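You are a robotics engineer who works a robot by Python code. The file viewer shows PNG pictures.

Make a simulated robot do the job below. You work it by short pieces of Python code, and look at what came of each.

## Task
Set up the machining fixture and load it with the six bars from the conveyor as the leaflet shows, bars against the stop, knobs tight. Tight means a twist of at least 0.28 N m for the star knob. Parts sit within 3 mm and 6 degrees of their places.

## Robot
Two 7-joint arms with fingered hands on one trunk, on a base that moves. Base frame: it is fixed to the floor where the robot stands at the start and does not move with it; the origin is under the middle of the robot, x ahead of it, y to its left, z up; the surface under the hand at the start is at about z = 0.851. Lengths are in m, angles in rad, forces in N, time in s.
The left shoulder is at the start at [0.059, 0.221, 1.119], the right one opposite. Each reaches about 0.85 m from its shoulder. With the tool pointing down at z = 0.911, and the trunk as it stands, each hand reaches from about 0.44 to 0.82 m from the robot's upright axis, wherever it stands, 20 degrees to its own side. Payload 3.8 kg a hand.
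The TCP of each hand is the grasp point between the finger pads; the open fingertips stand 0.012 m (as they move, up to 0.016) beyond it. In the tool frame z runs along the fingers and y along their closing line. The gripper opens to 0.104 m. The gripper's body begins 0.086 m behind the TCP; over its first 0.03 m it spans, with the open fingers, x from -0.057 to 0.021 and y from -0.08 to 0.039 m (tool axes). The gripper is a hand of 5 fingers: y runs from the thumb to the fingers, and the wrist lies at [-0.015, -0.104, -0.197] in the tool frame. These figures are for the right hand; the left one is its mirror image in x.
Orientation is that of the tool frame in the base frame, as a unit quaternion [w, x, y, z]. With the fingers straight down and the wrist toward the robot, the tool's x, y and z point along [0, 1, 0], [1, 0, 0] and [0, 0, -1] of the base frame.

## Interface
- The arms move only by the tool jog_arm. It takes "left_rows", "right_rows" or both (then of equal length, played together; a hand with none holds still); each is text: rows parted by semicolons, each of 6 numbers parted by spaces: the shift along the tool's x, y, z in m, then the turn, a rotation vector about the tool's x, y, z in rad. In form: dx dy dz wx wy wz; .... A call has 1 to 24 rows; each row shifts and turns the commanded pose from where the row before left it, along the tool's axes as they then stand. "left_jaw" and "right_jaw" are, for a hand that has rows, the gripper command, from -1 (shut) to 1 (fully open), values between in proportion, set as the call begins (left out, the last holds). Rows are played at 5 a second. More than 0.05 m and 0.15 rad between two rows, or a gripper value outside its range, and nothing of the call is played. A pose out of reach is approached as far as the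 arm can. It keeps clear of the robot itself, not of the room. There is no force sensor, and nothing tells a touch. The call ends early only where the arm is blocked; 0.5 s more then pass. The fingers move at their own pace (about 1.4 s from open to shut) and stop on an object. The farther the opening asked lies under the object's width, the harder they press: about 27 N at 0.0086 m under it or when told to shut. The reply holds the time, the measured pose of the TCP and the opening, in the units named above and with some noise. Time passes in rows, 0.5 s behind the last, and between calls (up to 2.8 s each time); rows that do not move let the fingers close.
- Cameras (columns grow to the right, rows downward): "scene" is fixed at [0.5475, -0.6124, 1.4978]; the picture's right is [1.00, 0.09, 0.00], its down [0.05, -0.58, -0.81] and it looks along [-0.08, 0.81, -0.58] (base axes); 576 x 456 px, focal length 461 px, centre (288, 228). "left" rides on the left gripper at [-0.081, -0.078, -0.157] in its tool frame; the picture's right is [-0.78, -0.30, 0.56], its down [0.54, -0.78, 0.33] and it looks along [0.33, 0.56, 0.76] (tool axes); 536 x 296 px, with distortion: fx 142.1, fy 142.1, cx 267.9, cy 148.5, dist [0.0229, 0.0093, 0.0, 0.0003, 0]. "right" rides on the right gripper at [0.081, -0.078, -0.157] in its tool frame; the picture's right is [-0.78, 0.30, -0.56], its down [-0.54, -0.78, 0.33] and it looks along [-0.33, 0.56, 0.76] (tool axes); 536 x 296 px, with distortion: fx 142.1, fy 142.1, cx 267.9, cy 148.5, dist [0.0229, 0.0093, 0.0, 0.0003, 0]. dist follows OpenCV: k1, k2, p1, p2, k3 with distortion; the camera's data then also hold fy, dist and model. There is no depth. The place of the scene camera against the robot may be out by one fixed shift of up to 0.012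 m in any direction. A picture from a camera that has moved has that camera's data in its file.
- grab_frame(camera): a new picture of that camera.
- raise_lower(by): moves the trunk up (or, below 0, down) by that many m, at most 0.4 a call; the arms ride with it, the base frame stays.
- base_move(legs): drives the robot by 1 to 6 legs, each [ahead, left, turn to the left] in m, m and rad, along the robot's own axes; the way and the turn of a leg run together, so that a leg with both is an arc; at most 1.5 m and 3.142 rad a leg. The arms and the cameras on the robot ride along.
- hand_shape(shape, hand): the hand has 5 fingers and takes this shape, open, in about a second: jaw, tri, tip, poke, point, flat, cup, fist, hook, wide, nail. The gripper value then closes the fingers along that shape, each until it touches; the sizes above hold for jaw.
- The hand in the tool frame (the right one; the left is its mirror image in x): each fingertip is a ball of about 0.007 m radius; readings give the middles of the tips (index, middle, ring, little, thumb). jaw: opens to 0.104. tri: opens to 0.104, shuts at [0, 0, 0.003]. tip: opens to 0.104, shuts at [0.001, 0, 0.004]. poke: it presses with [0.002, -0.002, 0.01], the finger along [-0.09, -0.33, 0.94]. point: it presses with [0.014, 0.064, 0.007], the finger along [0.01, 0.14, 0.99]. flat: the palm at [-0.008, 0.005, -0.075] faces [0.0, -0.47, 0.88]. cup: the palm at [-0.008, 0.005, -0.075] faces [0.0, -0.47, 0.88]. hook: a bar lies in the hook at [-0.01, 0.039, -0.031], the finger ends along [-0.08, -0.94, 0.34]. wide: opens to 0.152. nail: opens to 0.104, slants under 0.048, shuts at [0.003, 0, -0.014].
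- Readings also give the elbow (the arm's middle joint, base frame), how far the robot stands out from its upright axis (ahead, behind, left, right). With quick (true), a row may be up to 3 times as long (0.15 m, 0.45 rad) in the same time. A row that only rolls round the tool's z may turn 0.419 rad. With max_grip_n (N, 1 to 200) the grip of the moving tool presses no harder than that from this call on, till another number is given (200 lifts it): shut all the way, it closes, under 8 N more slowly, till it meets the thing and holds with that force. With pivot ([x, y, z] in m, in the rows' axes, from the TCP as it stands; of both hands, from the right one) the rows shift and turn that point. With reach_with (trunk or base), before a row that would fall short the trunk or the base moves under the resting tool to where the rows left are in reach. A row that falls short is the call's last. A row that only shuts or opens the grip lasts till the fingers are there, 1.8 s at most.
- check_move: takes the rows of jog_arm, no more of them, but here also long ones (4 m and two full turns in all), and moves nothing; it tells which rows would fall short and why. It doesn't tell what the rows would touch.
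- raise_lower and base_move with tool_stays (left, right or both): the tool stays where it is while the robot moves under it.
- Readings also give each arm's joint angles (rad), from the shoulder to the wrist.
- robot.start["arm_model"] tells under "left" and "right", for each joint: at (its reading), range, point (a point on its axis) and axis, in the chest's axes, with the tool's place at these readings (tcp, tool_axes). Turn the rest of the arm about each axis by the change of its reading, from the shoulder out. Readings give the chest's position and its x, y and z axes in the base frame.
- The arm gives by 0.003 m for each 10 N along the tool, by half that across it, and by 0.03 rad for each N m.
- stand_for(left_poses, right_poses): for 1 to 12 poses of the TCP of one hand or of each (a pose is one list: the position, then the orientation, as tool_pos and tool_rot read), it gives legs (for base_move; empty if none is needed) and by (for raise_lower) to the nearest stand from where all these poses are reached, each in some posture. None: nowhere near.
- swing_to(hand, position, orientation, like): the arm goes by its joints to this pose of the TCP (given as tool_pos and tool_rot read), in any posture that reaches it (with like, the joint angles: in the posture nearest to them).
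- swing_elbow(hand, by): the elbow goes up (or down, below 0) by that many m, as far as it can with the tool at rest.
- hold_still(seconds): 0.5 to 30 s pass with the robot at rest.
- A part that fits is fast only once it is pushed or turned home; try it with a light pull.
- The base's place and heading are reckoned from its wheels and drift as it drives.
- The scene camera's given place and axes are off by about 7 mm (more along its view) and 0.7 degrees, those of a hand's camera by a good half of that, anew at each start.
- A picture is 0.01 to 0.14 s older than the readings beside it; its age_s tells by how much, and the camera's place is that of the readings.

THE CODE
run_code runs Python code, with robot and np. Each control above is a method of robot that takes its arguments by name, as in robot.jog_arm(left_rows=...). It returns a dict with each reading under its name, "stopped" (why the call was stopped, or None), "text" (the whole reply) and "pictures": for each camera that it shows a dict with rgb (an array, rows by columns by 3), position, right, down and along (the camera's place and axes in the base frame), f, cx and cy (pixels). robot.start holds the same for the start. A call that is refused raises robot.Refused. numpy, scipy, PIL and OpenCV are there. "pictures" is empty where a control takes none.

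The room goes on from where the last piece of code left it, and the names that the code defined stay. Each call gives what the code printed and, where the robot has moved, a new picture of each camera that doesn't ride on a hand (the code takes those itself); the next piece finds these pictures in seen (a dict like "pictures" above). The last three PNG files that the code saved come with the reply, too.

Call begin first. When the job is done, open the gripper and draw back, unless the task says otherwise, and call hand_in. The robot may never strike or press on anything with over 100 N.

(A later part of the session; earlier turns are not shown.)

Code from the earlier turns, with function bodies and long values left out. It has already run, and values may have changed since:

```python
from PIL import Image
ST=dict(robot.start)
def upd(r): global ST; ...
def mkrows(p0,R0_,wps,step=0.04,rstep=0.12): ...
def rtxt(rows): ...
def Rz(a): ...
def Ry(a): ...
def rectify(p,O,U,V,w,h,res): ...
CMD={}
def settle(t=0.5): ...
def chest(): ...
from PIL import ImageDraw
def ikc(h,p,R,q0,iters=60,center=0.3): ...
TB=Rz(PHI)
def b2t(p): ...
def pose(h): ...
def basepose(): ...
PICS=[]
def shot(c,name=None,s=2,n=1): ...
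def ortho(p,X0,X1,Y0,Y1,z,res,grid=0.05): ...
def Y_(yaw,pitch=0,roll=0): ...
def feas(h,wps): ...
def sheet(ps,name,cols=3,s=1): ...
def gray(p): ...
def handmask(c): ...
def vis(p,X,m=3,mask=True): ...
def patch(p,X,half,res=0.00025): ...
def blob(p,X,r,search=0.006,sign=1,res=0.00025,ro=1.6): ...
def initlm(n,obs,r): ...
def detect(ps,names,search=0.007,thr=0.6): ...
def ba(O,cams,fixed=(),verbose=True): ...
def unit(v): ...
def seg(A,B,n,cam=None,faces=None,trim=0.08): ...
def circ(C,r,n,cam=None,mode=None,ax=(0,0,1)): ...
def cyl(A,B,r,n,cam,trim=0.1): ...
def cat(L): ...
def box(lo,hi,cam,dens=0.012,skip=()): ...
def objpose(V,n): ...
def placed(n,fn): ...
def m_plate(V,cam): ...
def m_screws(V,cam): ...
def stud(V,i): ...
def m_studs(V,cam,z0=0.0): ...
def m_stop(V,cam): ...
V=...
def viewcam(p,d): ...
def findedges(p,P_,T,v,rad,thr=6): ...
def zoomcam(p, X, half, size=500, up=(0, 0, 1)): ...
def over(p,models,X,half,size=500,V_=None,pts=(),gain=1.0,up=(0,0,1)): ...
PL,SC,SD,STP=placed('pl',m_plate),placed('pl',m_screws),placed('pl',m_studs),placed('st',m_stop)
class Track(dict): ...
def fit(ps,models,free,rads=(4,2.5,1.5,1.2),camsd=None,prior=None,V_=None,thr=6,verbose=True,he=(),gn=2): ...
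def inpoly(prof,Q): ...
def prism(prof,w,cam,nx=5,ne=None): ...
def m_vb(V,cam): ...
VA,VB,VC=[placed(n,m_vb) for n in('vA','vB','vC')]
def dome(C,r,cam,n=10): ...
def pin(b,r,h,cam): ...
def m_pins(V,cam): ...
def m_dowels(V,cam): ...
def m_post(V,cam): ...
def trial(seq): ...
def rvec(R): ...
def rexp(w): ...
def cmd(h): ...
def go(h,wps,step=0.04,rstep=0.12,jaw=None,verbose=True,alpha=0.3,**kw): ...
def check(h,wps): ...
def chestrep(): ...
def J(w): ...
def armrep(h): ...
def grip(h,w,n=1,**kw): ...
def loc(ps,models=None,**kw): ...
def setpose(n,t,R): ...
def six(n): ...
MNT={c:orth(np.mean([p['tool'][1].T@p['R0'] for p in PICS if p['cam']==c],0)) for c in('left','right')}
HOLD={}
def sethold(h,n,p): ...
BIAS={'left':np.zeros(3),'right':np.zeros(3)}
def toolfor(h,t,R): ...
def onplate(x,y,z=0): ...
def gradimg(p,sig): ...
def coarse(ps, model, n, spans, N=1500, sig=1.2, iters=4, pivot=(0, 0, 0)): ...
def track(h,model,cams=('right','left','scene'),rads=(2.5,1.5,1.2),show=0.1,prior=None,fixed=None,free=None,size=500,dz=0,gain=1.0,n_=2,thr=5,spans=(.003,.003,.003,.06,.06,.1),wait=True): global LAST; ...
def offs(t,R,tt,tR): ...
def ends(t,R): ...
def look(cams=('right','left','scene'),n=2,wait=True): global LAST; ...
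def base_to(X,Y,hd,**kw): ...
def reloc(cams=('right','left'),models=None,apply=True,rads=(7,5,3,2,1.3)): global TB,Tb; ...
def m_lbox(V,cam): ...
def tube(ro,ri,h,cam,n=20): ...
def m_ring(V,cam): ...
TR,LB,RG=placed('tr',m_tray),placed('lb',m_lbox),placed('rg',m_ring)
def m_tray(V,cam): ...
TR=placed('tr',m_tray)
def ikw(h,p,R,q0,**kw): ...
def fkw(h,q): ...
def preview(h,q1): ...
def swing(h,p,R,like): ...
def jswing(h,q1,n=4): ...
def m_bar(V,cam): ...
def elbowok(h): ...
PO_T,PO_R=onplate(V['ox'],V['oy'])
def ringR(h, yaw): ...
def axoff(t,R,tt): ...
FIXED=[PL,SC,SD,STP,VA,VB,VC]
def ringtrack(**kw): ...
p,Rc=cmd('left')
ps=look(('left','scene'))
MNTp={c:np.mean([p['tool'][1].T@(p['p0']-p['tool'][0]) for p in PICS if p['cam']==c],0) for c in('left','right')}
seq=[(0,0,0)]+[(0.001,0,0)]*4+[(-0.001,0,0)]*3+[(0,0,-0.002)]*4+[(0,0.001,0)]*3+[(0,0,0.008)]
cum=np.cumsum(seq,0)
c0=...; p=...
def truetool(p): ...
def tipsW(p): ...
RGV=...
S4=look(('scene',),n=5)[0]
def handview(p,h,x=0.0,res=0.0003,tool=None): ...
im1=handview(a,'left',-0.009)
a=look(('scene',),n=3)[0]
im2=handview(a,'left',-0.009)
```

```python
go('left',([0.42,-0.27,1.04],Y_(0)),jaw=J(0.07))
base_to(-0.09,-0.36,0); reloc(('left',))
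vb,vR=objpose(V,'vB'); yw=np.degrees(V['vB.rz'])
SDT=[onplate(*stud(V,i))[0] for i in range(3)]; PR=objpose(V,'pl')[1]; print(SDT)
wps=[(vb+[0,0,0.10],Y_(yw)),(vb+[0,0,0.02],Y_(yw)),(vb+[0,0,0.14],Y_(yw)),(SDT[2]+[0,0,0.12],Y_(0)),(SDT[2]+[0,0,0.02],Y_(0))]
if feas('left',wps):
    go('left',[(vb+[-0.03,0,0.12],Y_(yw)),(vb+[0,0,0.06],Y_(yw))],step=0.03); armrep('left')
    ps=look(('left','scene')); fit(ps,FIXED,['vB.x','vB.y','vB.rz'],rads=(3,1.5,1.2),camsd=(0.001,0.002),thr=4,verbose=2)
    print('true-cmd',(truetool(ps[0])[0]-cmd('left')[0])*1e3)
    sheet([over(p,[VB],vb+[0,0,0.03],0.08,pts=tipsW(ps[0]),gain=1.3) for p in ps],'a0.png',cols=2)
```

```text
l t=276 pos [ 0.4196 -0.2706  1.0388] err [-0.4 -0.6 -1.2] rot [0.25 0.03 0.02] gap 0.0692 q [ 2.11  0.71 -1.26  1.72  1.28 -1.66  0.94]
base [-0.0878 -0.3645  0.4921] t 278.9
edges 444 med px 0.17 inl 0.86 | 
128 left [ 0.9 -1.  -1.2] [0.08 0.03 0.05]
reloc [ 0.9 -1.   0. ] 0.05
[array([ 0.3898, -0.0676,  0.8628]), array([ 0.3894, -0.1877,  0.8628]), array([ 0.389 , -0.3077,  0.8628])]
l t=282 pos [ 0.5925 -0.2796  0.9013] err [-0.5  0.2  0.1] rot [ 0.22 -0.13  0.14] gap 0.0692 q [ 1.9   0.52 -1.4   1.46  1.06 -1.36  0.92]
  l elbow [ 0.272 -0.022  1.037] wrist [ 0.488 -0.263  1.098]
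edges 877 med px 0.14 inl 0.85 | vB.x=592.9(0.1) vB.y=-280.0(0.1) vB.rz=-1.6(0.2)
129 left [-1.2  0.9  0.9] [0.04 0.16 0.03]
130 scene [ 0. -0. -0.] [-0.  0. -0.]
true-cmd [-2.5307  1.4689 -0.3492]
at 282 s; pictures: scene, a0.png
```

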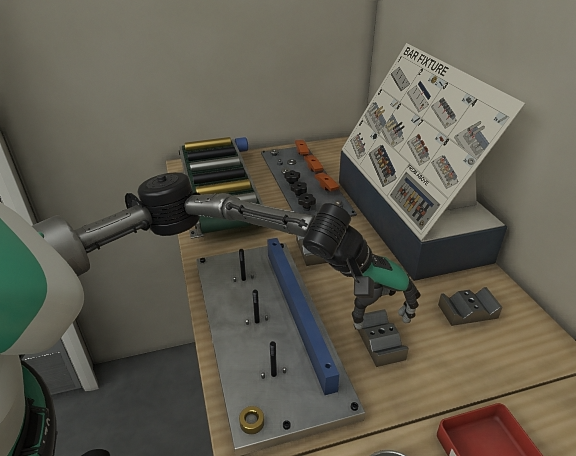

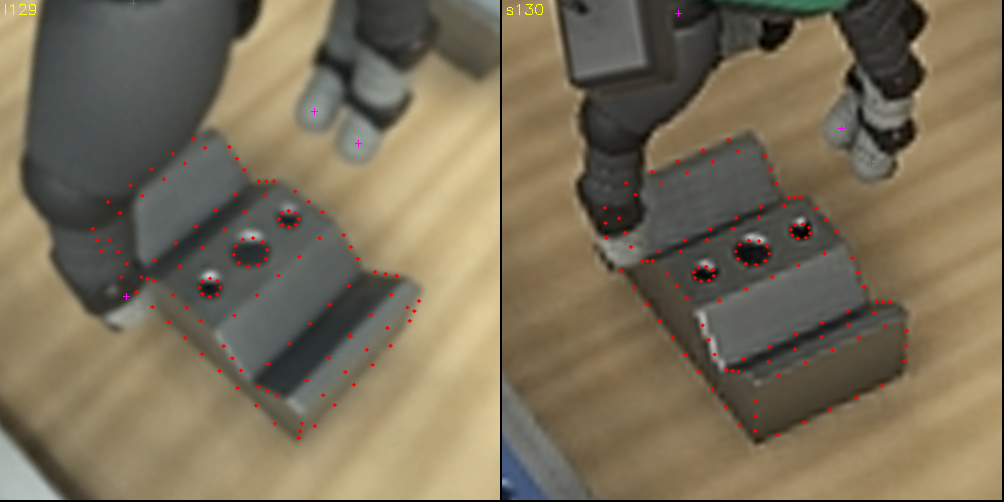

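```python
def go(h,wps,step=0.04,rstep=0.12,jaw=None,verbose=True,alpha=None,tail=0,**kw):
    if isinstance(wps,tuple): wps=[wps]
    p,R=cmd(h); rows=mkrows(p,R,wps,step,rstep)+[np.zeros(6)]*tail; short=False
    if alpha is None: alpha=0.4 if sum(np.linalg.norm(r_[:3]) for r_ in rows)>0.06 else 0
    for i in range(0,len(rows),24):
        a={h+'_rows':rtxt(rows[i:i+24])}
        if jaw is not None: a[h+'_jaw']=jaw
        a.update(kw); r=upd(robot.jog_arm(**a))
        extra=[l for l in r['text'].split('\n') if ':' not in l or 'short' in l or 'block' in l]
        if extra: print('  !!',extra); short=True
        if r.get('stopped') or short: break
    p2,R2=pose(h); p2=p2+BIAS[h]; pt,Rt=wps[-1]; pt=np.array(pt,float); e=p2-pt; w=rvec(R2@Rt.T)
    if r.get('stopped') or short: CMD[h]=(p2,R2)
    else: CMD[h]=(pt+alpha*e,rexp(alpha*w)@Rt)
    if verbose: print(h[0],'t=%.0f'%ST['clock'],'pos',p2,'err',(e*1000).round(1),'rot',np.degrees(w).round(1),'gap',ST[h+'_finger_gap'],'q',np.array(ST[h+'_joint angles']).round(2))
    r['short']=short or bool(r.get('stopped')); return r
def cmd(h):
    if h not in CMD: p,R=pose(h); CMD[h]=(p+BIAS[h],R)
    return CMD[h]
def sync(p,k=0.6):
    h=p['cam']; t,R=truetool(p); pc,Rc=cmd(h); e=t-pc; w=rvec(R@Rc.T)
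    BIAS[h]=0.65*BIAS[h]+0.35*(t-p['tool'][0]); CMD[h]=(pc+k*e,rexp(k*w)@Rc)
    print('  true-cmd',(e*1e3).round(1),np.degrees(w).round(1),'gap',ST[h+'_finger_gap']); return e
def toolfor(h,t,R):
    n,tr,Rr=HOLD[h]; Rt=R@Rr.T; return np.array(t)-Rt@tr,Rt
def track(h,model,cams=None,rads=(2.5,1.5,1.2),show=0.1,prior=None,fixed=None,free=None,size=500,dz=0,gain=1.0,n_=2,thr=5,spans=(.003,.003,.003,.06,.06,.1),wait=True,k=0.6,extra=()):
    global LAST
    n,tr,Rr=HOLD[h]; ps=look(cams or (h,'scene'),n=n_,wait=wait)
    fit(ps,fixed or FIXED,[],rads=(3,1.5),camsd=(0.0015,0.002),thr=thr,verbose=False)
    p=[p for p in ps if p['cam']==h][0]; t,R=truetool(p); setpose(n,t+R@tr,R@Rr)
    if spans is not None:
        b,sc=coarse(ps,model,n,spans,pivot=-Rr.T@tr,N=1000)
    fit(ps,(fixed or FIXED)+[model],free or six(n),rads=rads,camsd=(0.0015,0.002),thr=thr,prior=prior)
    sethold(h,n,p); sync(p,k)
    if show: sheet([over(p,[model]+list(extra),objpose(V,n)[0]+[0,0,dz],show,size=size,gain=gain) for p in ps],'a0.png',cols=len(ps))
    return objpose(V,n)
def rel(h,d,**kw):
    p,R=cmd(h); return go(h,(p+np.array(d,float),R),**kw)
BIAS['left']=np.zeros(3); sync(ps[0],0.8)
vb,vR=objpose(V,'vB')
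go('left',(vb+[0,0,0.018],Y_(yw)),step=0.012,jaw=J(0.066))
grip('left',0.0,max_grip_n=200)
FIXED=[PL,SC,SD,STP,VA,VC,RG]
t,R=cmd('left'); HOLD['left']=('vB',R.T@(vb-t),R.T@vR)
rel('left',[0,0,0.02],step=0.007)
for i in range(2):
    t_,R=track('left',VB,show=0.08,dz=0.02,gain=1.3); print(ST['left_fingertips'],ST['clock'])
    if i==0: settle(1.5)
```

```text
true-cmd [-2.5  1.5 -0.3] [0.1 0.3 0.1] gap 0.0692
l t=284 pos [ 0.5954 -0.2806  0.8591] err [ 2.5 -0.6 -0.1] rot [ 0.2 -0.1  0.1] gap 0.0653 q [ 1.83  0.52 -1.44  1.45  1.02 -1.29  0.95]
 grip 0.0442 [[-0.0084, 0.0302, 0.0044], [0.0085, 0.0296, 0.0038], [0.0249, -0.0067, -0.0618], [0.0353, -0.0066, -0.0672], [0.0, -0.0334, 0.0026]]
l t=287 pos [ 0.5941 -0.2818  0.8786] err [ 1.2 -1.8 -0.6] rot [ 0.1 -0.2 -0. ] gap 0.0435 q [ 1.86  0.52 -1.41  1.46  1.03 -1.32  0.93]
edges 850 med px 0.16 inl 0.84 | vB.x=593.0(0.3) vB.y=-279.9(0.3) vB.z=858.7(0.4) vB.rx=-2.3(0.3) vB.ry=-1.2(0.4) vB.rz=-1.6(0.3)
  hold [ 0.2 -0.8 21.2] [-1.2 -2.4  0.3]
  true-cmd [ 0.9 -0.2  0.7] [0.  0.1 0.1] gap 0.0435
[[-0.0084, 0.0302, 0.0044], [0.0085, 0.0296, 0.0038], [0.0251, -0.0034, -0.0659], [0.0369, -0.0044, -0.0713], [0.0, -0.0334, 0.0026]] 287.7
edges 847 med px 0.16 inl 0.84 | vB.x=593.2(0.3) vB.y=-280.3(0.3) vB.z=859.1(0.4) vB.rx=-2.3(0.3) vB.ry=-1.3(0.4) vB.rz=-2.2(0.2)
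  hold [ 0.4 -0.6 21.2] [-1.4 -2.3  0.9]
  true-cmd [ 0.4 -0.7  0.7] [-0.   0.1  0. ] gap 0.0435
[[-0.0084, 0.0302, 0.0044], [0.0085, 0.0296, 0.0038], [0.0251, -0.0034, -0.0659], [0.0369, -0.0044, -0.0713], [0.0, -0.0334, 0.0026]] 289.7
at 290 s; pictures: scene, a0.png
```

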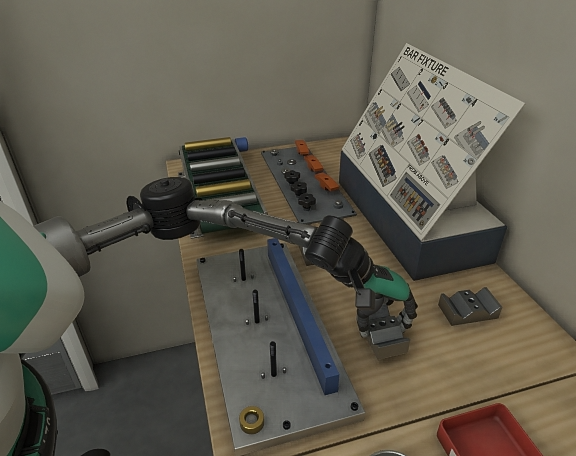

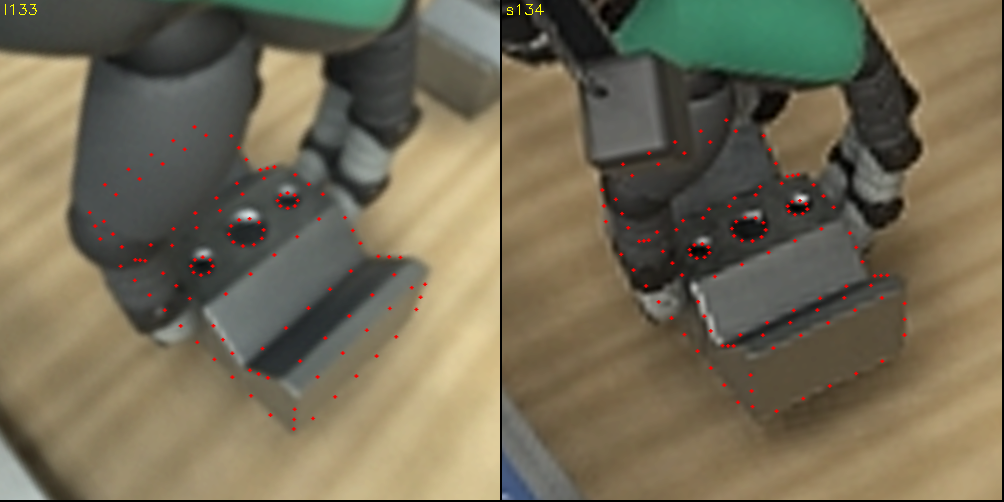

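```python
def vtrack(h,m,tgt,**kw):
    kw.setdefault('spans',(.002,.002,.003,.05,.05,.05))
    t_,R=track(h,m,show=0.08,dz=0.01,gain=1.3,extra=[SD],**kw); offs(t_,R,tgt,PR); return t_,R
T3=SDT[2]
go('left',[toolfor('left',[vb[0]-0.02,vb[1],0.955],PR),toolfor('left',T3+[0,0,0.092],PR)],step=0.03); armrep('left')
t_,R=vtrack('left',VB,T3)
go('left',toolfor('left',T3+[0,0,0.080],PR),step=0.006)
t_,R=vtrack('left',VB,T3)
```

```text
l t=292 pos [ 0.389  -0.3089  0.9735] err [-1.1  0.1 -2.4] rot [-0.3 -0.5 -0.1] gap 0.0431 q [ 2.03  0.64 -1.27  2.11  1.25 -1.8   1.37]
  l elbow [0.25  0.009 1.077] wrist [ 0.29  -0.304  1.173]
edges 934 med px 0.16 inl 0.80 | vB.x=388.4(0.2) vB.y=-306.9(0.3) vB.z=952.5(0.4) vB.rx=-0.2(0.3) vB.ry=-0.3(0.4) vB.rz=-0.5(0.2)
  hold [ 0.5 -0.9 20.9] [-1.6 -2.1  0.9]
  true-cmd [ 0.1  0.9 -1.6] [-0.2  0.1 -0.2] gap 0.0431
OFFSET mm [-0.6  0.8 89.7] deg [-0.15 -0.32 -0.33]
l t=294 pos [ 0.3909 -0.309   0.965 ] err [ 0.4 -0.2  1.4] rot [-0.1  0.2  0.3] gap 0.0431 q [ 2.05  0.64 -1.3   2.11  1.26 -1.78  1.38]
edges 928 med px 0.17 inl 0.82 | vB.x=389.3(0.2) vB.y=-307.7(0.3) vB.z=943.4(0.4) vB.rx=0.1(0.3) vB.ry=-0.0(0.4) vB.rz=1.1(0.3)
  hold [ 0.2 -0.7 21.2] [-1.8 -2.1 -0.2]
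  true-cmd [0.2 0.2 0.9] [0.  0.2 0.2] gap 0.0431
OFFSET mm [ 0.3 -0.  80.6] deg [ 0.06 -0.01  1.29]
at 295 s; pictures: scene, a0.png
```

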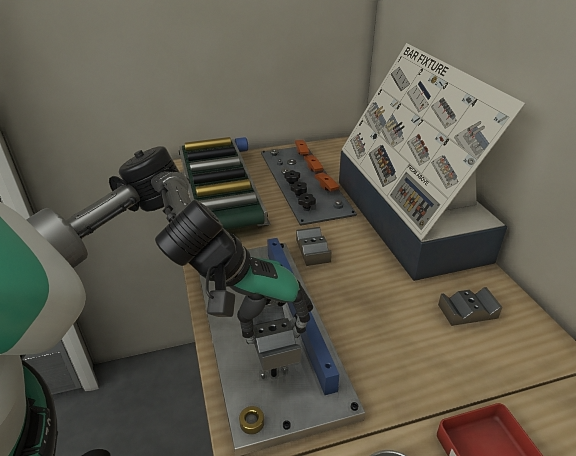

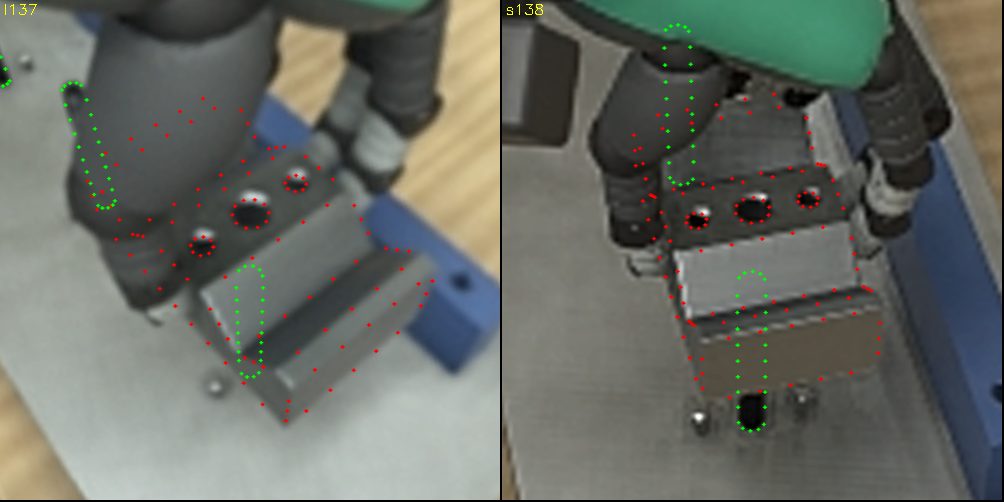

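```python
def slide(h,m,tgt,heights,tr=vtrack,R_=None,tol=0.0025):
    for z in heights:
        h0=HOLD[h]; go(h,toolfor(h,tgt+[0,0,z],PR if R_ is None else R_()),step=0.002 if z>0.06 or z<0.012 else 0.005,alpha=0)
        t_,R=tr(h,m,tgt,k=0.4,spans=(.002,.002,.006,.08,.08,.05))
        if t_[2]-tgt[2]>max(z,0)+tol: print('STUCK at',z); return False
    return True
ok=slide('left',VB,T3,[0.071,0.060,0.035,0.012,0.003])
```

```text
l t=296 pos [ 0.3894 -0.3082  0.9558] err [-0.9  0.4  0.9] rot [0. 0. 0.] gap 0.0424 q [ 2.02  0.66 -1.3   2.13  1.25 -1.76  1.36]
edges 923 med px 0.15 inl 0.80 | vB.x=388.6(0.2) vB.y=-306.5(0.3) vB.z=933.9(0.3) vB.rx=0.6(0.3) vB.ry=0.5(0.4) vB.rz=-1.6(0.2)
  hold [ 0.5 -0.6 21.6] [-1.5 -1.4  0.9]
  true-cmd [-0.3  0.9  0.5] [-0.   0.1 -0.3] gap 0.0424
OFFSET mm [-0.3  1.2 71.1] deg [ 0.61  0.47 -1.38]
l t=298 pos [ 0.3909 -0.3072  0.9444] err [0.8 1.5 0. ] rot [0.4 0.2 0.1] gap 0.0424 q [ 2.01  0.66 -1.31  2.15  1.22 -1.76  1.4 ]
edges 922 med px 0.15 inl 0.82 | vB.x=388.4(0.2) vB.y=-306.6(0.3) vB.z=923.4(0.4) vB.rx=-0.1(0.3) vB.ry=0.3(0.4) vB.rz=-0.1(0.3)
  hold [ 0.3 -0.8 21.5] [-1.2 -1.7  0.9]
  true-cmd [-0.3  1.2  0.5] [0.2 0.1 0.1] gap 0.0424
OFFSET mm [-0.6  1.1 60.6] deg [-0.07  0.34  0.07]
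l t=300 pos [ 0.3902 -0.3099  0.9196] err [-0.1 -1.2  0.4] rot [-0.3 -0.1  0.2] gap 0.0424 q [ 1.95  0.67 -1.36  2.18  1.15 -1.72  1.43]
edges 932 med px 0.15 inl 0.82 | vB.x=389.2(0.2) vB.y=-307.7(0.3) vB.z=898.2(0.4) vB.rx=-0.1(0.3) vB.ry=-0.6(0.4) vB.rz=-0.2(0.3)
  hold [ 0.5 -0.6 21.7] [-1.8 -1.6  1. ]
  true-cmd [-0.  -0.1  0.7] [-0.2 -0.   0.1] gap 0.0424
OFFSET mm [ 0.2 -0.  35.4] deg [-0.08 -0.57  0.02]
l t=302 pos [ 0.3898 -0.3085  0.8956] err [-0.4  0.3 -0.9] rot [ 0.1 -0.1 -0. ] gap 0.0425 q [ 1.91  0.68 -1.39  2.2   1.1  -1.7   1.44]
edges 916 med px 0.15 inl 0.83 | vB.x=388.2(0.3) vB.y=-306.9(0.3) vB.z=874.3(0.4) vB.rx=0.4(0.3) vB.ry=0.9(0.5) vB.rz=0.3(0.3)
  hold [ 0.4 -1.  21.4] [-0.9 -1.3  0.4]
  true-cmd [-0.4  0.9 -0.9] [ 0.1 -0.1 -0.1] gap 0.0425
OFFSET mm [-0.8  0.8 11.5] deg [0.43 0.85 0.48]
l t=304 pos [ 0.3906 -0.3078  0.8886] err [0.3 0.7 1.5] rot [ 0.  -0.1  0.3] gap 0.0425 q [ 1.89  0.7  -1.4   2.22  1.06 -1.68  1.45]
edges 929 med px 0.17 inl 0.80 | vB.x=388.7(0.3) vB.y=-307.4(0.3) vB.z=869.0(0.4) vB.rx=2.0(0.4) vB.ry=1.1(0.5) vB.rz=-0.1(0.3)
  hold [ 0.4 -1.6 18.2] [0.3 0.6 0.4]
  true-cmd [0.2 0.3 0. ] [ 0.1 -0.1  0. ] gap 0.0425
OFFSET mm [-0.3  0.3  6.2] deg [2.03 1.09 0.05]
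STUCK at 0.003
at 304 s; pictures: scene, a0.png
```

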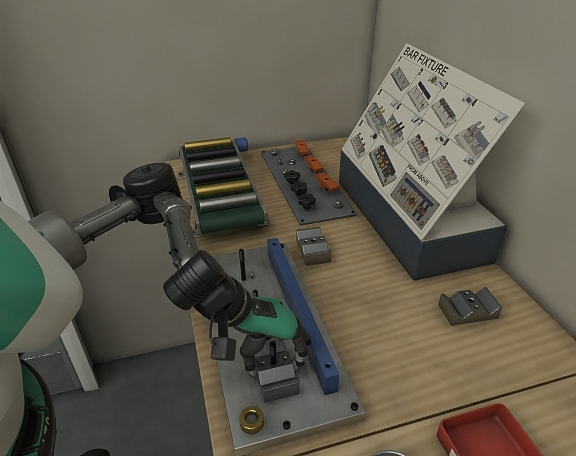

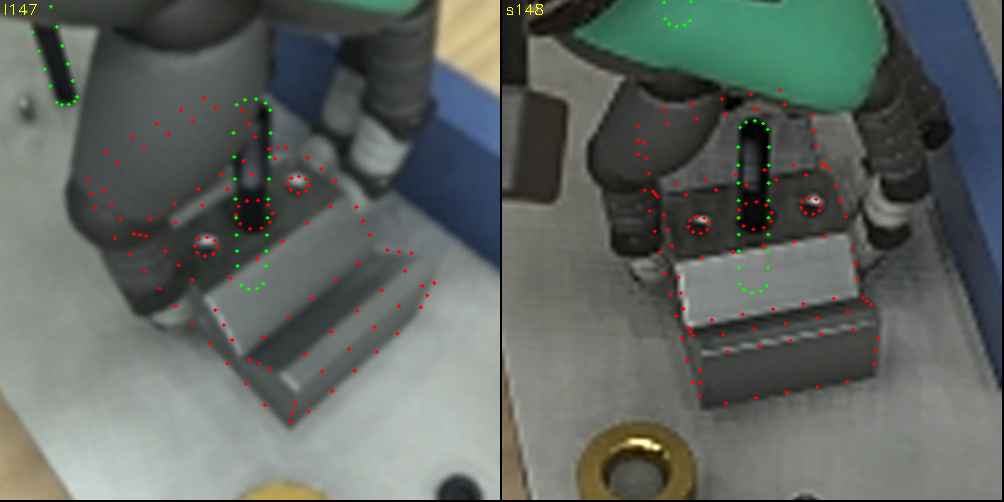

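```python
def wiggle(h,tgt,z0,z1,amp=2.0,n=6,R_=None):
    R_=PR if R_ is None else R_
    wps=[toolfor(h,tgt+[0,0,z0+(z1-z0)*(i+1)/n],Rz(amp*(-1)**i*(i<n-1))@R_) for i in range(n)]
    return go(h,wps,step=0.01,rstep=0.1,alpha=0)
wiggle('left',T3,0.006,0.001)
t_,R=vtrack('left',VB,T3,k=0.3,spans=(.002,.002,.006,.08,.08,.05))
```

```text
l t=306 pos [ 0.39   -0.3072  0.8827] err [-0.5  0.7  0.7] rot [-0.1 -0.1  0. ] gap 0.042 q [ 1.9   0.73 -1.41  2.25  1.04 -1.64  1.47]
edges 933 med px 0.16 inl 0.81 | vB.x=388.9(0.3) vB.y=-307.8(0.2) vB.z=864.4(0.4) vB.rx=0.7(0.3) vB.ry=0.1(0.6) vB.rz=-0.7(0.3)
  hold [ 0.8 -1.5 19.3] [0.4 1.3 0.9]
  true-cmd [-0.2 -0.4  1.7] [-0.  -0.1 -0. ] gap 0.042
OFFSET mm [-0.  -0.1  1.6] deg [ 0.66  0.07 -0.49]
at 306 s; pictures: scene, a0.png
```

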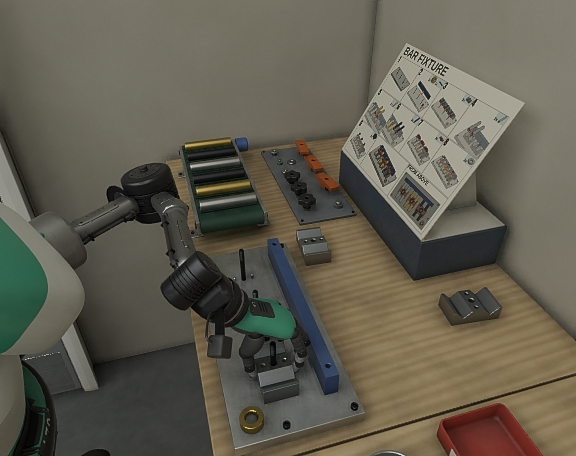

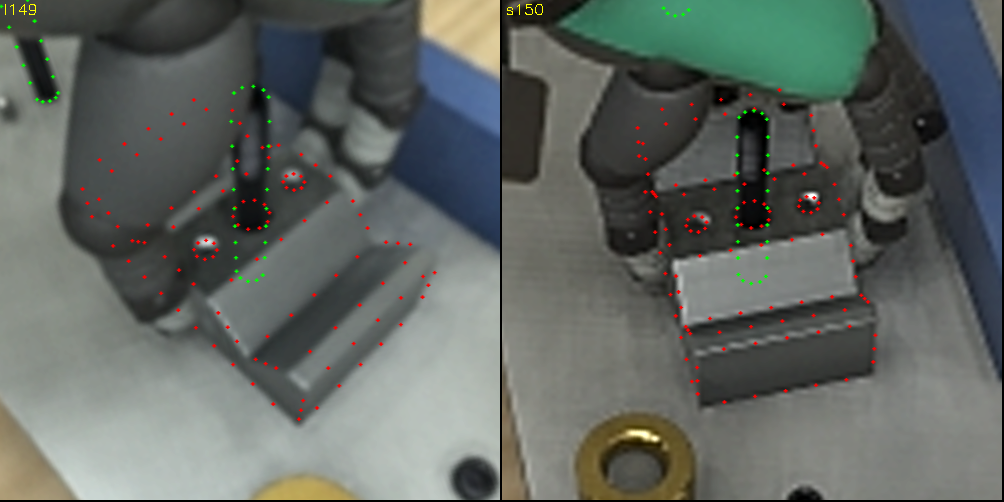

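```python
rel('left',[0,0,-0.003],step=0.0015); t_,R=vtrack('left',VB,T3,k=0.0,spans=None)
grip('left',0.063); rel('left',[0,0,0.085],step=0.02)
ps=look(('left','scene'),n=3); fit(ps,FIXED+[VB],six('vB'),rads=(2.5,1.5,1.2),camsd=(0.0015,0.002),thr=4); offs(*objpose(V,'vB'),T3,PR); sync(ps[0])
sheet([over(p,[VB],T3+[0,0,0.02],0.08,gain=1.3) for p in ps],'a0.png',cols=2)
```

```text
l t=307 pos [ 0.3915 -0.3075  0.883 ] err [1.1 0.5 3.4] rot [-0.  -0.2  0. ] gap 0.0422 q [ 1.89  0.73 -1.41  2.25  1.04 -1.64  1.47]
edges 937 med px 0.16 inl 0.82 | vB.x=389.2(0.3) vB.y=-307.2(0.2) vB.z=862.9(0.3) vB.rx=0.4(0.3) vB.ry=-0.7(0.5) vB.rz=-0.4(0.3)
  hold [ 1.  -1.3 20.3] [-0.2  1.1  0.7]
  true-cmd [-0.   0.1  3.7] [-0.1 -0.2  0. ] gap 0.0422
OFFSET mm [0.3 0.5 0.1] deg [ 0.36 -0.67 -0.22]
 grip 0.064 [[-0.0092, 0.0383, 0.0036], [0.0087, 0.0389, 0.0042], [0.0249, -0.0076, -0.0555], [0.0364, -0.0078, -0.0626], [0.0, -0.0399, 0.0028]]
l t=311 pos [ 0.3886 -0.3076  0.9632] err [-1.8  0.4 -1.4] rot [-0.  -0.3  0.1] gap 0.064 q [ 2.02  0.69 -1.28  2.16  1.23 -1.74  1.4 ]
edges 1008 med px 0.16 inl 0.81 | vB.x=388.7(0.2) vB.y=-307.3(0.2) vB.z=863.1(0.3) vB.rx=0.3(0.2) vB.ry=-0.0(0.4) vB.rz=0.4(0.2)
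OFFSET mm [-0.2  0.4  0.3] deg [ 0.28 -0.02  0.56]
  true-cmd [-0.  -0.1 -1.8] [ 0. -0.  0.] gap 0.064
at 312 s; pictures: scene, a0.png
```

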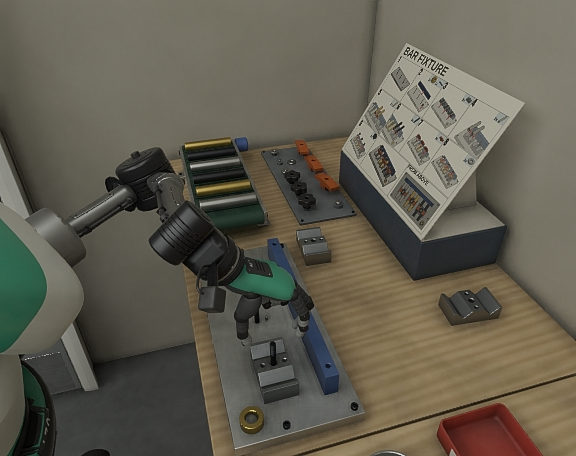

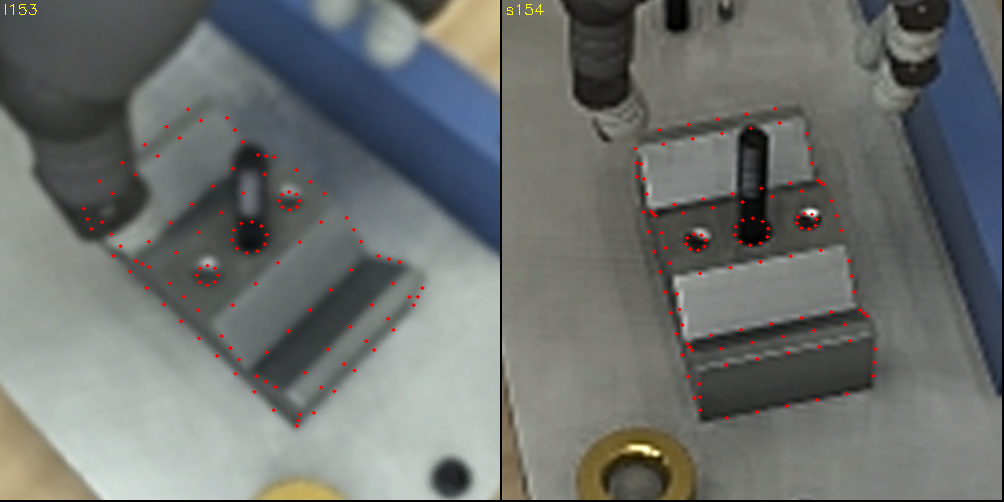

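```python
SZ=[0,0,0.031]
def m_studs(V,cam):
    L=[]
    for i in range(3):
        b=stud(V,i); z0=SZ[i]
        if z0 is None: continue
        L+=[cyl(b+[0,0,z0],b+[0,0,V['sh']],V['sr'],8 if z0<0.04 else 4,cam),circ(b+[0,0,V['sh']-0.0005],V['sr']-0.0003,10,cam,'back')]
        if z0==0: L+=[circ(b,V['sr'],10,cam,'front')]
    return cat(L)
SD=placed('pl',m_studs)
def seat(n,T): setpose(n,objpose(V,n)[0]*[1,1,0]+[0,0,T[2]],Rz(np.degrees(V[n+'.rz'])))
seat('vB',T3)
FIXED=[PL,SC,SD,STP,VA,VB,VC,RG,TR,LB]
va,vR=objpose(V,'vA'); yw=np.degrees(V['vA.rz']); T1=SDT[0]
wps=[([0.45,-0.2,1.0],Y_(0)),(va+[-0.01,0,0.14],Y_(yw)),(va+[0,0,0.06],Y_(yw))]
if feas('left',wps+[(va+[0,0,0.018],Y_(yw)),(T1+[0,0,0.12],Y_(0)),(T1+[0,0,0.02],Y_(0))]):
    go('left',wps,step=0.035,jaw=J(0.068)); armrep('left')
    ps=look(('left','scene')); fit(ps,FIXED,['vA.x','vA.y','vA.rz'],rads=(3,1.5,1.2),camsd=(0.0015,0.002),thr=4); sync(ps[0],0.8)
    sheet([over(p,[VA],va+[0,0,0.03],0.08,pts=tipsW(ps[0]),gain=1.3) for p in ps],'a1.png',cols=2)
    va,vR=objpose(V,'vA'); yw=np.degrees(V['vA.rz'])
    go('left',(va+[0,0,0.018],Y_(yw)),step=0.012,jaw=J(0.066)); armrep('left')
    grip('left',0.0)
    FIXED=[PL,SC,SD,STP,VB,VC,RG,TR,LB]
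    t,R=cmd('left'); HOLD['left']=('vA',R.T@(va-t),R.T@vR)
    rel('left',[0,0,0.02],step=0.007)
    t_,R=track('left',VA,show=0.08,dz=0.02,gain=1.3,spans=(.003,.003,.005,.08,.08,.08))
    assert t_[2]>0.852
    go('left',[toolfor('left',[va[0]-0.01,va[1],0.955],PR),toolfor('left',T1+[0,0,0.09],PR)],step=0.03); armrep('left')
    t_,R=vtrack('left',VA,T1)
    go('left',toolfor('left',T1+[0,0,0.080],PR),step=0.006)
    t_,R=vtrack('left',VA,T1)
```

```text
l t=315 pos [0.5639 0.0036 0.9022] err [ 0.  -1.8  1.3] rot [ 0.2 -0.1  0.2] gap 0.0687 q [ 1.78  1.13 -1.24  1.51  1.32 -1.2   0.31]
  l elbow [0.153 0.11  1.02 ] wrist [0.461 0.024 1.098]
edges 1071 med px 0.13 inl 0.87 | vA.x=563.7(0.1) vA.y=5.2(0.1) vA.rz=-4.1(0.2)
  true-cmd [ 1.5 -0.8  0.7] [0.1 0.  0.1] gap 0.0687
l t=317 pos [0.564  0.0056 0.8595] err [0.3 0.3 0.6] rot [-0.4  0.  -0.4] gap 0.0663 q [ 1.74  1.16 -1.31  1.54  1.33 -1.09  0.32]
  l elbow [0.146 0.114 1.012] wrist [0.46  0.028 1.056]
 grip 0.051 [[-0.0085, 0.0317, 0.0048], [0.0095, 0.0325, 0.0028], [0.025, -0.0075, -0.0565], [0.0358, -0.0083, -0.0626], [0.0005, -0.0345, 0.0032]]
l t=320 pos [0.5625 0.0052 0.8806] err [-1.1 -0.1  1.7] rot [-0.3  0.1 -0.4] gap 0.0437 q [ 1.77  1.16 -1.28  1.53  1.34 -1.14  0.3 ]
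edges 1006 med px 0.16 inl 0.83 | vA.x=562.1(0.4) vA.y=5.3(0.3) vA.z=860.9(0.3) vA.rx=-2.1(0.3) vA.ry=0.8(0.6) vA.rz=-3.2(0.3)
  hold [-0.2 -1.5 18.5] [ 0.4 -1.4 -1.2]
  true-cmd [0.  0.3 0.5] [-0.7  0.4 -0.3] gap 0.0437
l t=323 pos [ 0.3888 -0.0688  0.9718] err [-2.3 -0.8  0.4] rot [ 0.3 -0.2  0.2] gap 0.0434 q [ 1.92  1.48 -1.14  2.25  1.42 -1.48  0.73]
  l elbow [0.058 0.147 1.041] wrist [ 0.282 -0.058  1.169]
edges 1262 med px 0.15 inl 0.85 | vA.x=388.8(0.3) vA.y=-68.3(0.3) vA.z=952.6(0.3) vA.rx=-0.5(0.3) vA.ry=-1.8(0.5) vA.rz=-1.0(0.3)
  hold [-0.2 -0.1 20.1] [-1.2 -2.4 -0.5]
  true-cmd [-1.5 -0.5  1.2] [ 0.3 -0.1 -0.1] gap 0.0434
OFFSET mm [-1.  -0.7 89.8] deg [-0.5  -1.75 -0.77]
l t=324 pos [ 0.3903 -0.0688  0.9618] err [-0.  -0.6 -1.1] rot [-0.2  0.1  0. ] gap 0.0432 q [ 1.91  1.45 -1.15  2.23  1.4  -1.5   0.74]
edges 1257 med px 0.16 inl 0.86 | vA.x=390.1(0.2) vA.y=-67.5(0.3) vA.z=942.1(0.3) vA.rx=0.5(0.3) vA.ry=-0.3(0.4) vA.rz=-0.3(0.3)
  hold [ 0.2  0.1 20. ] [-1.5 -1.8 -0.5]
  true-cmd [ 0.1 -0.3 -0.8] [-0.1  0.1 -0.1] gap 0.0432
OFFSET mm [ 0.3  0.1 79.2] deg [ 0.5  -0.27 -0.12]
at 325 s; pictures: scene, a1.png, a0.png
```

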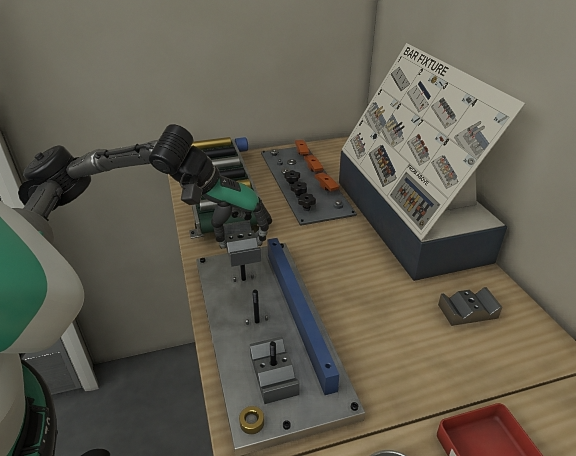

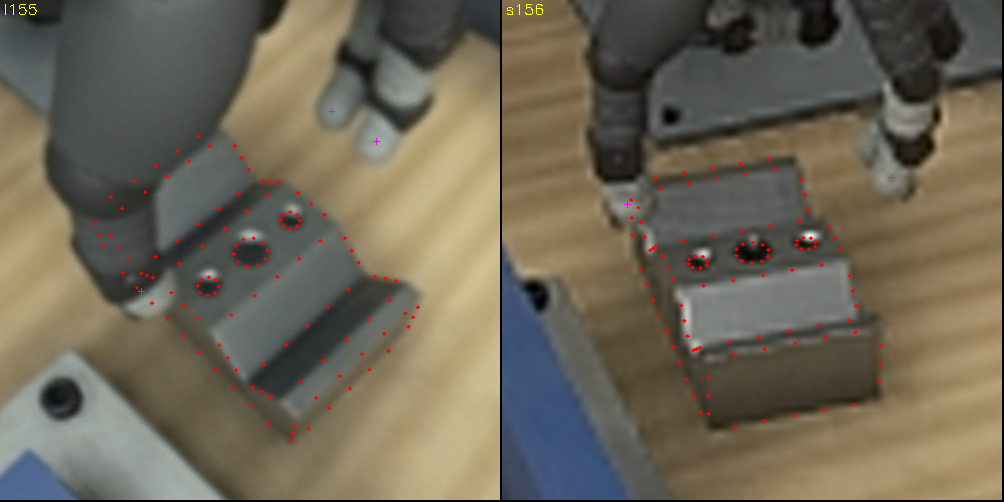

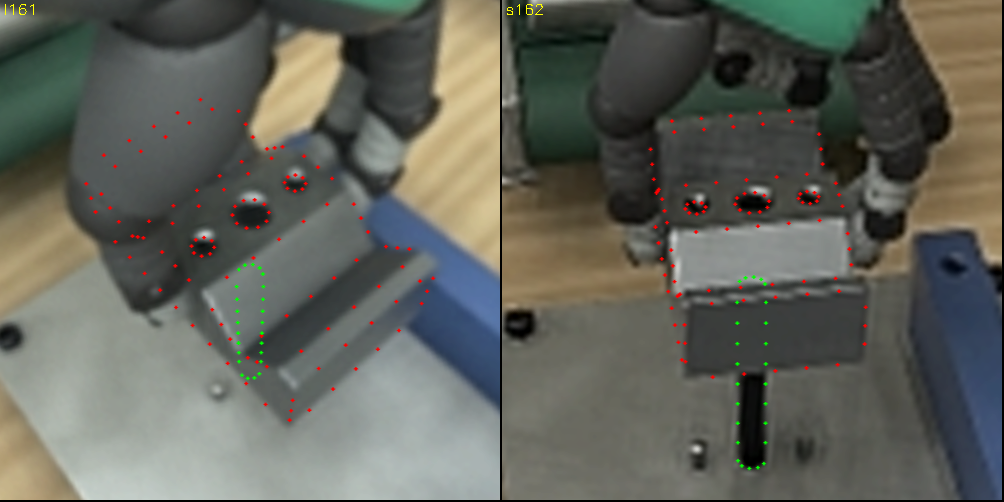

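```python
def vfinish(h,m,n,T):
    ok=slide(h,m,T,[0.070,0.058,0.034,0.012])
    if not ok: return False
    for i in range(3):
        z0=objpose(V,n)[0][2]-T[2]; wiggle(h,T,min(z0,0.012),0.0005,amp=1.5,n=8); t_,R=vtrack(h,m,T,k=0.2,spans=(.002,.002,.006,.08,.08,.05))
        if t_[2]-T[2]<0.002: break
    else: return False
    rel(h,[0,0,-0.002],step=0.001); t_,R=vtrack(h,m,T,k=0.0,spans=None)
    grip(h,0.063); rel(h,[0,0,0.085],step=0.02)
    ps=look((h,'scene'),n=3); fit(ps,FIXED+[m],six(n),rads=(2.5,1.5,1.2),camsd=(0.0015,0.002),thr=4); offs(*objpose(V,n),T,PR); sync(ps[0])
    sheet([over(p,[m],T+[0,0,0.02],0.08,gain=1.3) for p in ps],'a0.png',cols=2); return True
print(vfinish('left',VA,'vA',T1))
```

```text
l t=326 pos [ 0.3918 -0.0679  0.9518] err [ 1.6  0.5 -1. ] rot [-0.1  0.  -0.1] gap 0.0432 q [ 1.88  1.47 -1.16  2.24  1.4  -1.47  0.74]
edges 1240 med px 0.16 inl 0.85 | vA.x=390.5(0.2) vA.y=-67.8(0.2) vA.z=931.7(0.2) vA.rx=-0.2(0.3) vA.ry=0.1(0.4) vA.rz=-0.4(0.3)
  hold [ 0.1 -0.1 20.2] [-1.4 -2.  -0.3]
  true-cmd [ 0.8 -0.1 -1. ] [ 0.   0.  -0.1] gap 0.0431
OFFSET mm [ 0.7 -0.2 68.9] deg [-0.16  0.11 -0.25]
l t=328 pos [ 0.3909 -0.0687  0.9387] err [ 0.6 -0.3 -2.2] rot [ 0.  -0.1  0.3] gap 0.0429 q [ 1.86  1.48 -1.17  2.26  1.36 -1.45  0.76]
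edges 1213 med px 0.16 inl 0.85 | vA.x=390.5(0.3) vA.y=-67.1(0.3) vA.z=919.9(0.3) vA.rx=0.3(0.3) vA.ry=-0.2(0.5) vA.rz=-0.2(0.3)
  hold [ 0.1 -0.  20.5] [-1.6 -2.  -0. ]
  true-cmd [ 0.7  0.4 -0.6] [0.3 0.  0.3] gap 0.0429
OFFSET mm [ 0.7  0.5 57.1] deg [ 0.25 -0.18 -0.04]
l t=330 pos [ 0.3919 -0.0681  0.9163] err [ 1.5  0.3 -1. ] rot [ 0.2 -0.2 -0. ] gap 0.0428 q [ 1.81  1.5  -1.2   2.29  1.32 -1.39  0.78]
edges 1147 med px 0.15 inl 0.84 | vA.x=390.2(0.3) vA.y=-68.7(0.3) vA.z=895.8(0.3) vA.rx=-0.4(0.3) vA.ry=-1.0(0.6) vA.rz=-0.5(0.3)
  hold [-0.7  0.3 20.7] [-2.4 -2.7  0.3]
  true-cmd [ 0.  -0.4 -0.7] [ 0.3 -0.2 -0. ] gap 0.0427
OFFSET mm [ 0.4 -1.1 33. ] deg [-0.45 -1.02 -0.33]
l t=332 pos [ 0.3904 -0.0679  0.8959] err [-0.   0.1  0.3] rot [-0.5  0.2  0.1] gap 0.0427 q [ 1.78  1.51 -1.22  2.3   1.28 -1.37  0.8 ]
edges 1127 med px 0.14 inl 0.86 | vA.x=389.0(0.3) vA.y=-67.9(0.3) vA.z=875.6(0.3) vA.rx=-0.2(0.3) vA.ry=0.8(0.5) vA.rz=0.1(0.3)
  hold [-0.7 -0.2 20.3] [-1.8 -2.5  0.2]
  true-cmd [-0.2 -0.   0.4] [-0.4  0.2  0.2] gap 0.0427
OFFSET mm [-0.7 -0.2 12.8] deg [-0.21  0.84  0.28]
l t=334 pos [ 0.3898 -0.0683  0.8836] err [-0.8 -0.5 -0. ] rot [ 0.2 -0.1 -0.1] gap 0.0427 q [ 1.74  1.52 -1.23  2.32  1.24 -1.32  0.81]
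edges 1116 med px 0.13 inl 0.87 | vA.x=390.0(0.3) vA.y=-67.5(0.2) vA.z=863.1(0.3) vA.rx=0.0(0.3) vA.ry=-0.5(0.5) vA.rz=-0.1(0.3)
  hold [-0.9  0.1 21. ] [-2.2 -2.7 -0. ]
  true-cmd [-0.1  0.1  0.5] [ 0.2 -0.1 -0.1] gap 0.0427
OFFSET mm [0.2 0.1 0.3] deg [ 0.05 -0.54  0.11]
l t=335 pos [ 0.3909 -0.0679  0.8848] err [ 0.3 -0.1  3.1] rot [ 0.2 -0.3 -0.1] gap 0.0428 q [ 1.74  1.52 -1.23  2.32  1.23 -1.32  0.81]
edges 1120 med px 0.14 inl 0.86 | vA.x=390.0(0.3) vA.y=-67.8(0.2) vA.z=863.0(0.3) vA.rx=0.0(0.3) vA.ry=-0.4(0.5) vA.rz=0.4(0.4)
  hold [-0.4 -0.  20.7] [-1.9 -2.8 -0.6]
  true-cmd [-0.  -0.7  2. ] [ 0.2 -0.3 -0.1] gap 0.0427
OFFSET mm [ 0.2 -0.2  0.2] deg [ 0.   -0.44  0.61]
 grip 0.067 [[-0.0086, 0.039, 0.0057], [0.0086, 0.039, 0.0046], [0.0252, -0.0073, -0.0547], [0.0354, -0.0082, -0.0615], [0.0003, -0.0402, 0.0028]]
l t=340 pos [ 0.3894 -0.0676  0.9682] err [-1.2  0.2  1.5] rot [ 0.2 -0.2 -0.1] gap 0.0669 q [ 1.85  1.43 -1.08  2.21  1.4  -1.54  0.74]
edges 1340 med px 0.15 inl 0.87 | vA.x=389.8(0.2) vA.y=-67.5(0.2) vA.z=863.1(0.3) vA.rx=0.3(0.3) vA.ry=-0.3(0.4) vA.rz=1.0(0.2)
OFFSET mm [0.1 0.1 0.3] deg [ 0.35 -0.28  1.15]
  true-cmd [1.  0.6 0.4] [ 0.2  0.  -0.1] gap 0.0669
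True
at 341 s; pictures: scene, a0.png
```

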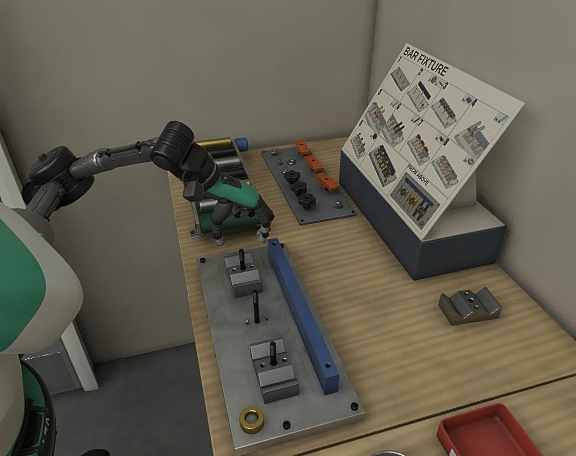

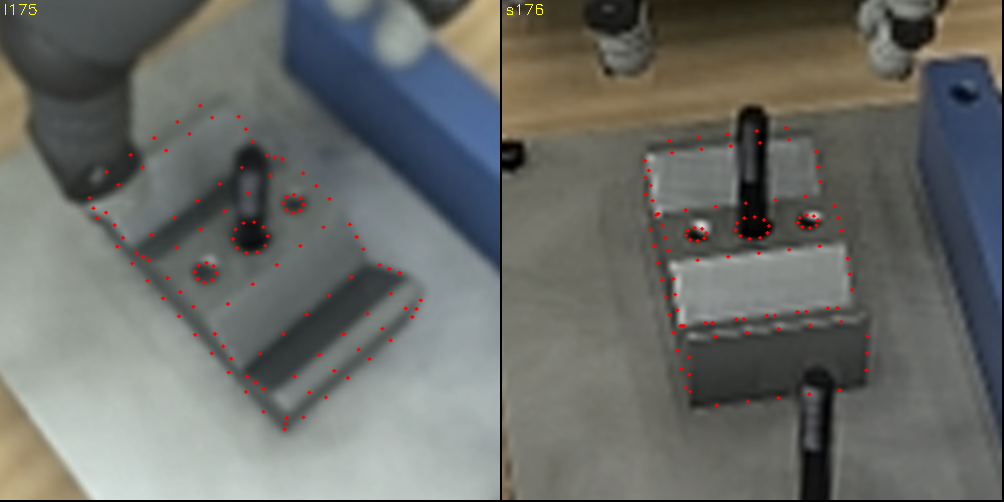

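```python
seat('vA',T1); SZ[0]=0.031; FIXED=[PL,SC,SD,STP,VA,VB,VC,RG,TR,LB]
def chestrel():
    c,C=chest(); b=basepose(); Rb=Rz(b[2]); return Rb.T@(b2t(c)-[b[0],b[1],0]),Rb.T@TB.T@C
def ikb(h,base,p,R,q0,ch=None):
    c,C=ch or chestrel(); Rb=Rz(base[2]); cw=np.array([base[0],base[1],0])+Rb@c; Cw=Rb@C
    q,e,m,pts=ikc(h,Cw.T@(np.array(p)-cw),Cw.T@R,q0,iters=40); return q,e,m,cw+Cw@pts[3]
vc,vR=objpose(V,'vC'); ql=np.array(ST['left_joint angles']); q0=np.array([1.9,0.5,-1.4,1.2,1.0,-1.4,0.9]); print(chestrel()[0])
for base in [(-0.03,-0.36,0),(-0.05,-0.36,-20),(-0.06,-0.40,-35),(-0.05,-0.5,-25),(-0.05,-0.6,-25)]:
    for nm,R in[('len',Y_(-6)),('84',Y_(84)),('84r',Ry(-15)@Y_(84))]:
        q,e,m,el=ikb('left',base,vc+[0,0,0.019],R,q0); print(base,nm,q.round(2),round(e,3),m.min().round(2),el.round(2))
```

```text
[0.0542 0.002  1.0364]
(-0.03, -0.36, 0) len [ 1.9  -0.13 -1.27  0.04  1.22 -0.97  0.08] 0.014 0.0 [ 0.35 -0.2   1.04]
(-0.03, -0.36, 0) 84 [ 1.92 -0.25 -1.5   0.09  0.81 -1.69  1.73] 0.129 0.06 [ 0.34 -0.24  1.04]
(-0.03, -0.36, 0) 84r [ 1.87 -0.15 -1.46  0.33  0.71 -1.62  2.  ] 0.076 0.25 [ 0.35 -0.21  1.03]
(-0.05, -0.36, -20) len [ 1.78  0.77 -1.28  0.97  1.11 -1.13  0.48] 0.0 0.87 [ 0.39 -0.09  1.01]
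(-0.05, -0.36, -20) 84 [ 1.9   0.28 -1.46  0.37  0.8  -1.8   1.8 ] 0.062 0.21 [ 0.4  -0.23  1.04]
(-0.05, -0.36, -20) 84r [ 1.87  0.17 -1.38  0.2   0.67 -1.57  1.91] 0.003 0.16 [ 0.4  -0.27  1.03]
(-0.06, -0.4, -35) len [ 1.71  1.32 -1.26  1.2   1.22 -1.1   0.43] 0.0 0.91 [ 0.39 -0.11  1.02]
(-0.06, -0.4, -35) 84 [ 1.9   0.6  -1.43  0.24  0.77 -1.71  1.65] 0.004 0.21 [ 0.44 -0.31  1.04]
(-0.06, -0.4, -35) 84r [ 1.84  0.97 -1.46  0.97  0.79 -1.75  2.08] 0.0 0.26 [ 0.43 -0.2   1.02]
(-0.05, -0.5, -25) len [ 1.72  1.16 -1.24  1.03  1.29 -1.08  0.21] 0.0 0.93 [ 0.37 -0.17  1.01]
(-0.05, -0.5, -25) 84 [ 1.91  0.47 -1.43  0.12  0.76 -1.61  1.53] 0.015 0.09 [ 0.42 -0.36  1.04]
(-0.05, -0.5, -25) 84r [ 1.83  0.87 -1.42  0.89  0.76 -1.65  1.95] 0.0 0.36 [ 0.41 -0.24  1.02]
(-0.05, -0.6, -25) len [ 1.73  1.2  -1.21  0.79  1.43 -1.06 -0.1 ] 0.0 0.75 [ 0.36 -0.26  1.02]
(-0.05, -0.6, -25) 84 [ 1.89  0.74 -1.4   0.33  0.74 -1.58  1.47] 0.022 0.3 [ 0.42 -0.38  1.04]
(-0.05, -0.6, -25) 84r [ 1.8   1.02 -1.37  0.85  0.74 -1.53  1.8 ] 0.0 0.47 [ 0.39 -0.3   1.02]
at 341 s; pictures: none, as the robot has not moved
```

```python
go('left',([0.44,-0.12,1.03],Y_(5)),jaw=1)
r=upd(robot.raise_lower(by=0.05)); CMD.clear(); chestrep()
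base_to(-0.05,-0.40,-25); reloc(('left',)); armrep('left')
wps=[([0.62,-0.27,1.0],Y_(-6)),(vc+[-0.02,0,0.11],Y_(-6)),(vc+[0,0,0.06],Y_(-6))]
if feas('left',wps+[(vc+[0,0,0.019],Y_(-6))]):
    for wp in wps: go('left',wp,step=0.035); armrep('left')
    ps=look(('left','scene')); fit(ps,FIXED,['vC.x','vC.y','vC.rz'],rads=(3,1.5,1.2),camsd=(0.0015,0.002),thr=4); sync(ps[0],0.8)
    sheet([over(p,[VC],vc+[0,0,0.03],0.1,pts=tipsW(ps[0]),gain=1.3) for p in ps],'a1.png',cols=2); print(ST['left_fingertips'])
```

```text
l t=342 pos [ 0.4408 -0.1177  1.0321] err [0.8 2.3 2.1] rot [-0.5  0.1  0.2] gap 0.0963 q [ 2.05  1.11 -1.15  1.98  1.35 -1.69  0.9 ]
chest [-0.0538 -0.3625  1.0908] pitch 12.6 travel [-0.169, 0.287] out [0.606, 0.359, 0.52, 0.576]
base [ -0.0518  -0.397  -26.1001] t 346.9
edges 213 med px 0.13 inl 0.85 | 
177 left [0.2 5.2 0.5] [ 0.01 -0.03  0.31]
reloc [0.2 5.2 0. ] 0.31
  l elbow [ 0.379 -0.115  1.061] wrist [ 0.438 -0.356  1.277]
l t=351 pos [ 0.6173 -0.2704  0.9981] err [-2.7 -0.4 -1.9] rot [ 0.2  0.1 -0.3] gap 0.0963 q [ 1.3   1.29 -0.68  1.84  1.09 -1.55  0.73]
  l elbow [ 0.316 -0.023  1.059] wrist [ 0.516 -0.246  1.197]
l t=353 pos [ 0.7685 -0.2577  0.9498] err [-0.9  1.5  0. ] rot [0.2 0.3 0.1] gap 0.0963 q [ 1.46  0.89 -0.76  1.07  0.88 -1.34  0.34]
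  l elbow [ 0.377 -0.12   1.042] wrist [ 0.667 -0.233  1.148]
l t=354 pos [ 0.7902 -0.2587  0.9005] err [0.7 0.5 0.7] rot [-0.  -0.2  0.1] gap 0.0963 q [ 1.42  0.83 -0.76  0.94  0.86 -1.21  0.3 ]
  l elbow [ 0.381 -0.135  1.029] wrist [ 0.687 -0.234  1.099]
edges 920 med px 0.14 inl 0.86 | vC.x=789.6(0.1) vC.y=-258.7(0.2) vC.rz=-95.3(0.2)
  true-cmd [ 1.7 -1.9 -1. ] [-0.  -0.1  0.1] gap 0.0963
[[-0.0097, 0.0589, 0.0036], [0.0094, 0.0594, 0.0046], [0.0252, -0.0073, -0.0547], [0.0354, -0.0082, -0.0615], [0.0004, -0.0597, 0.0021]]
at 356 s; pictures: scene, a1.png
```

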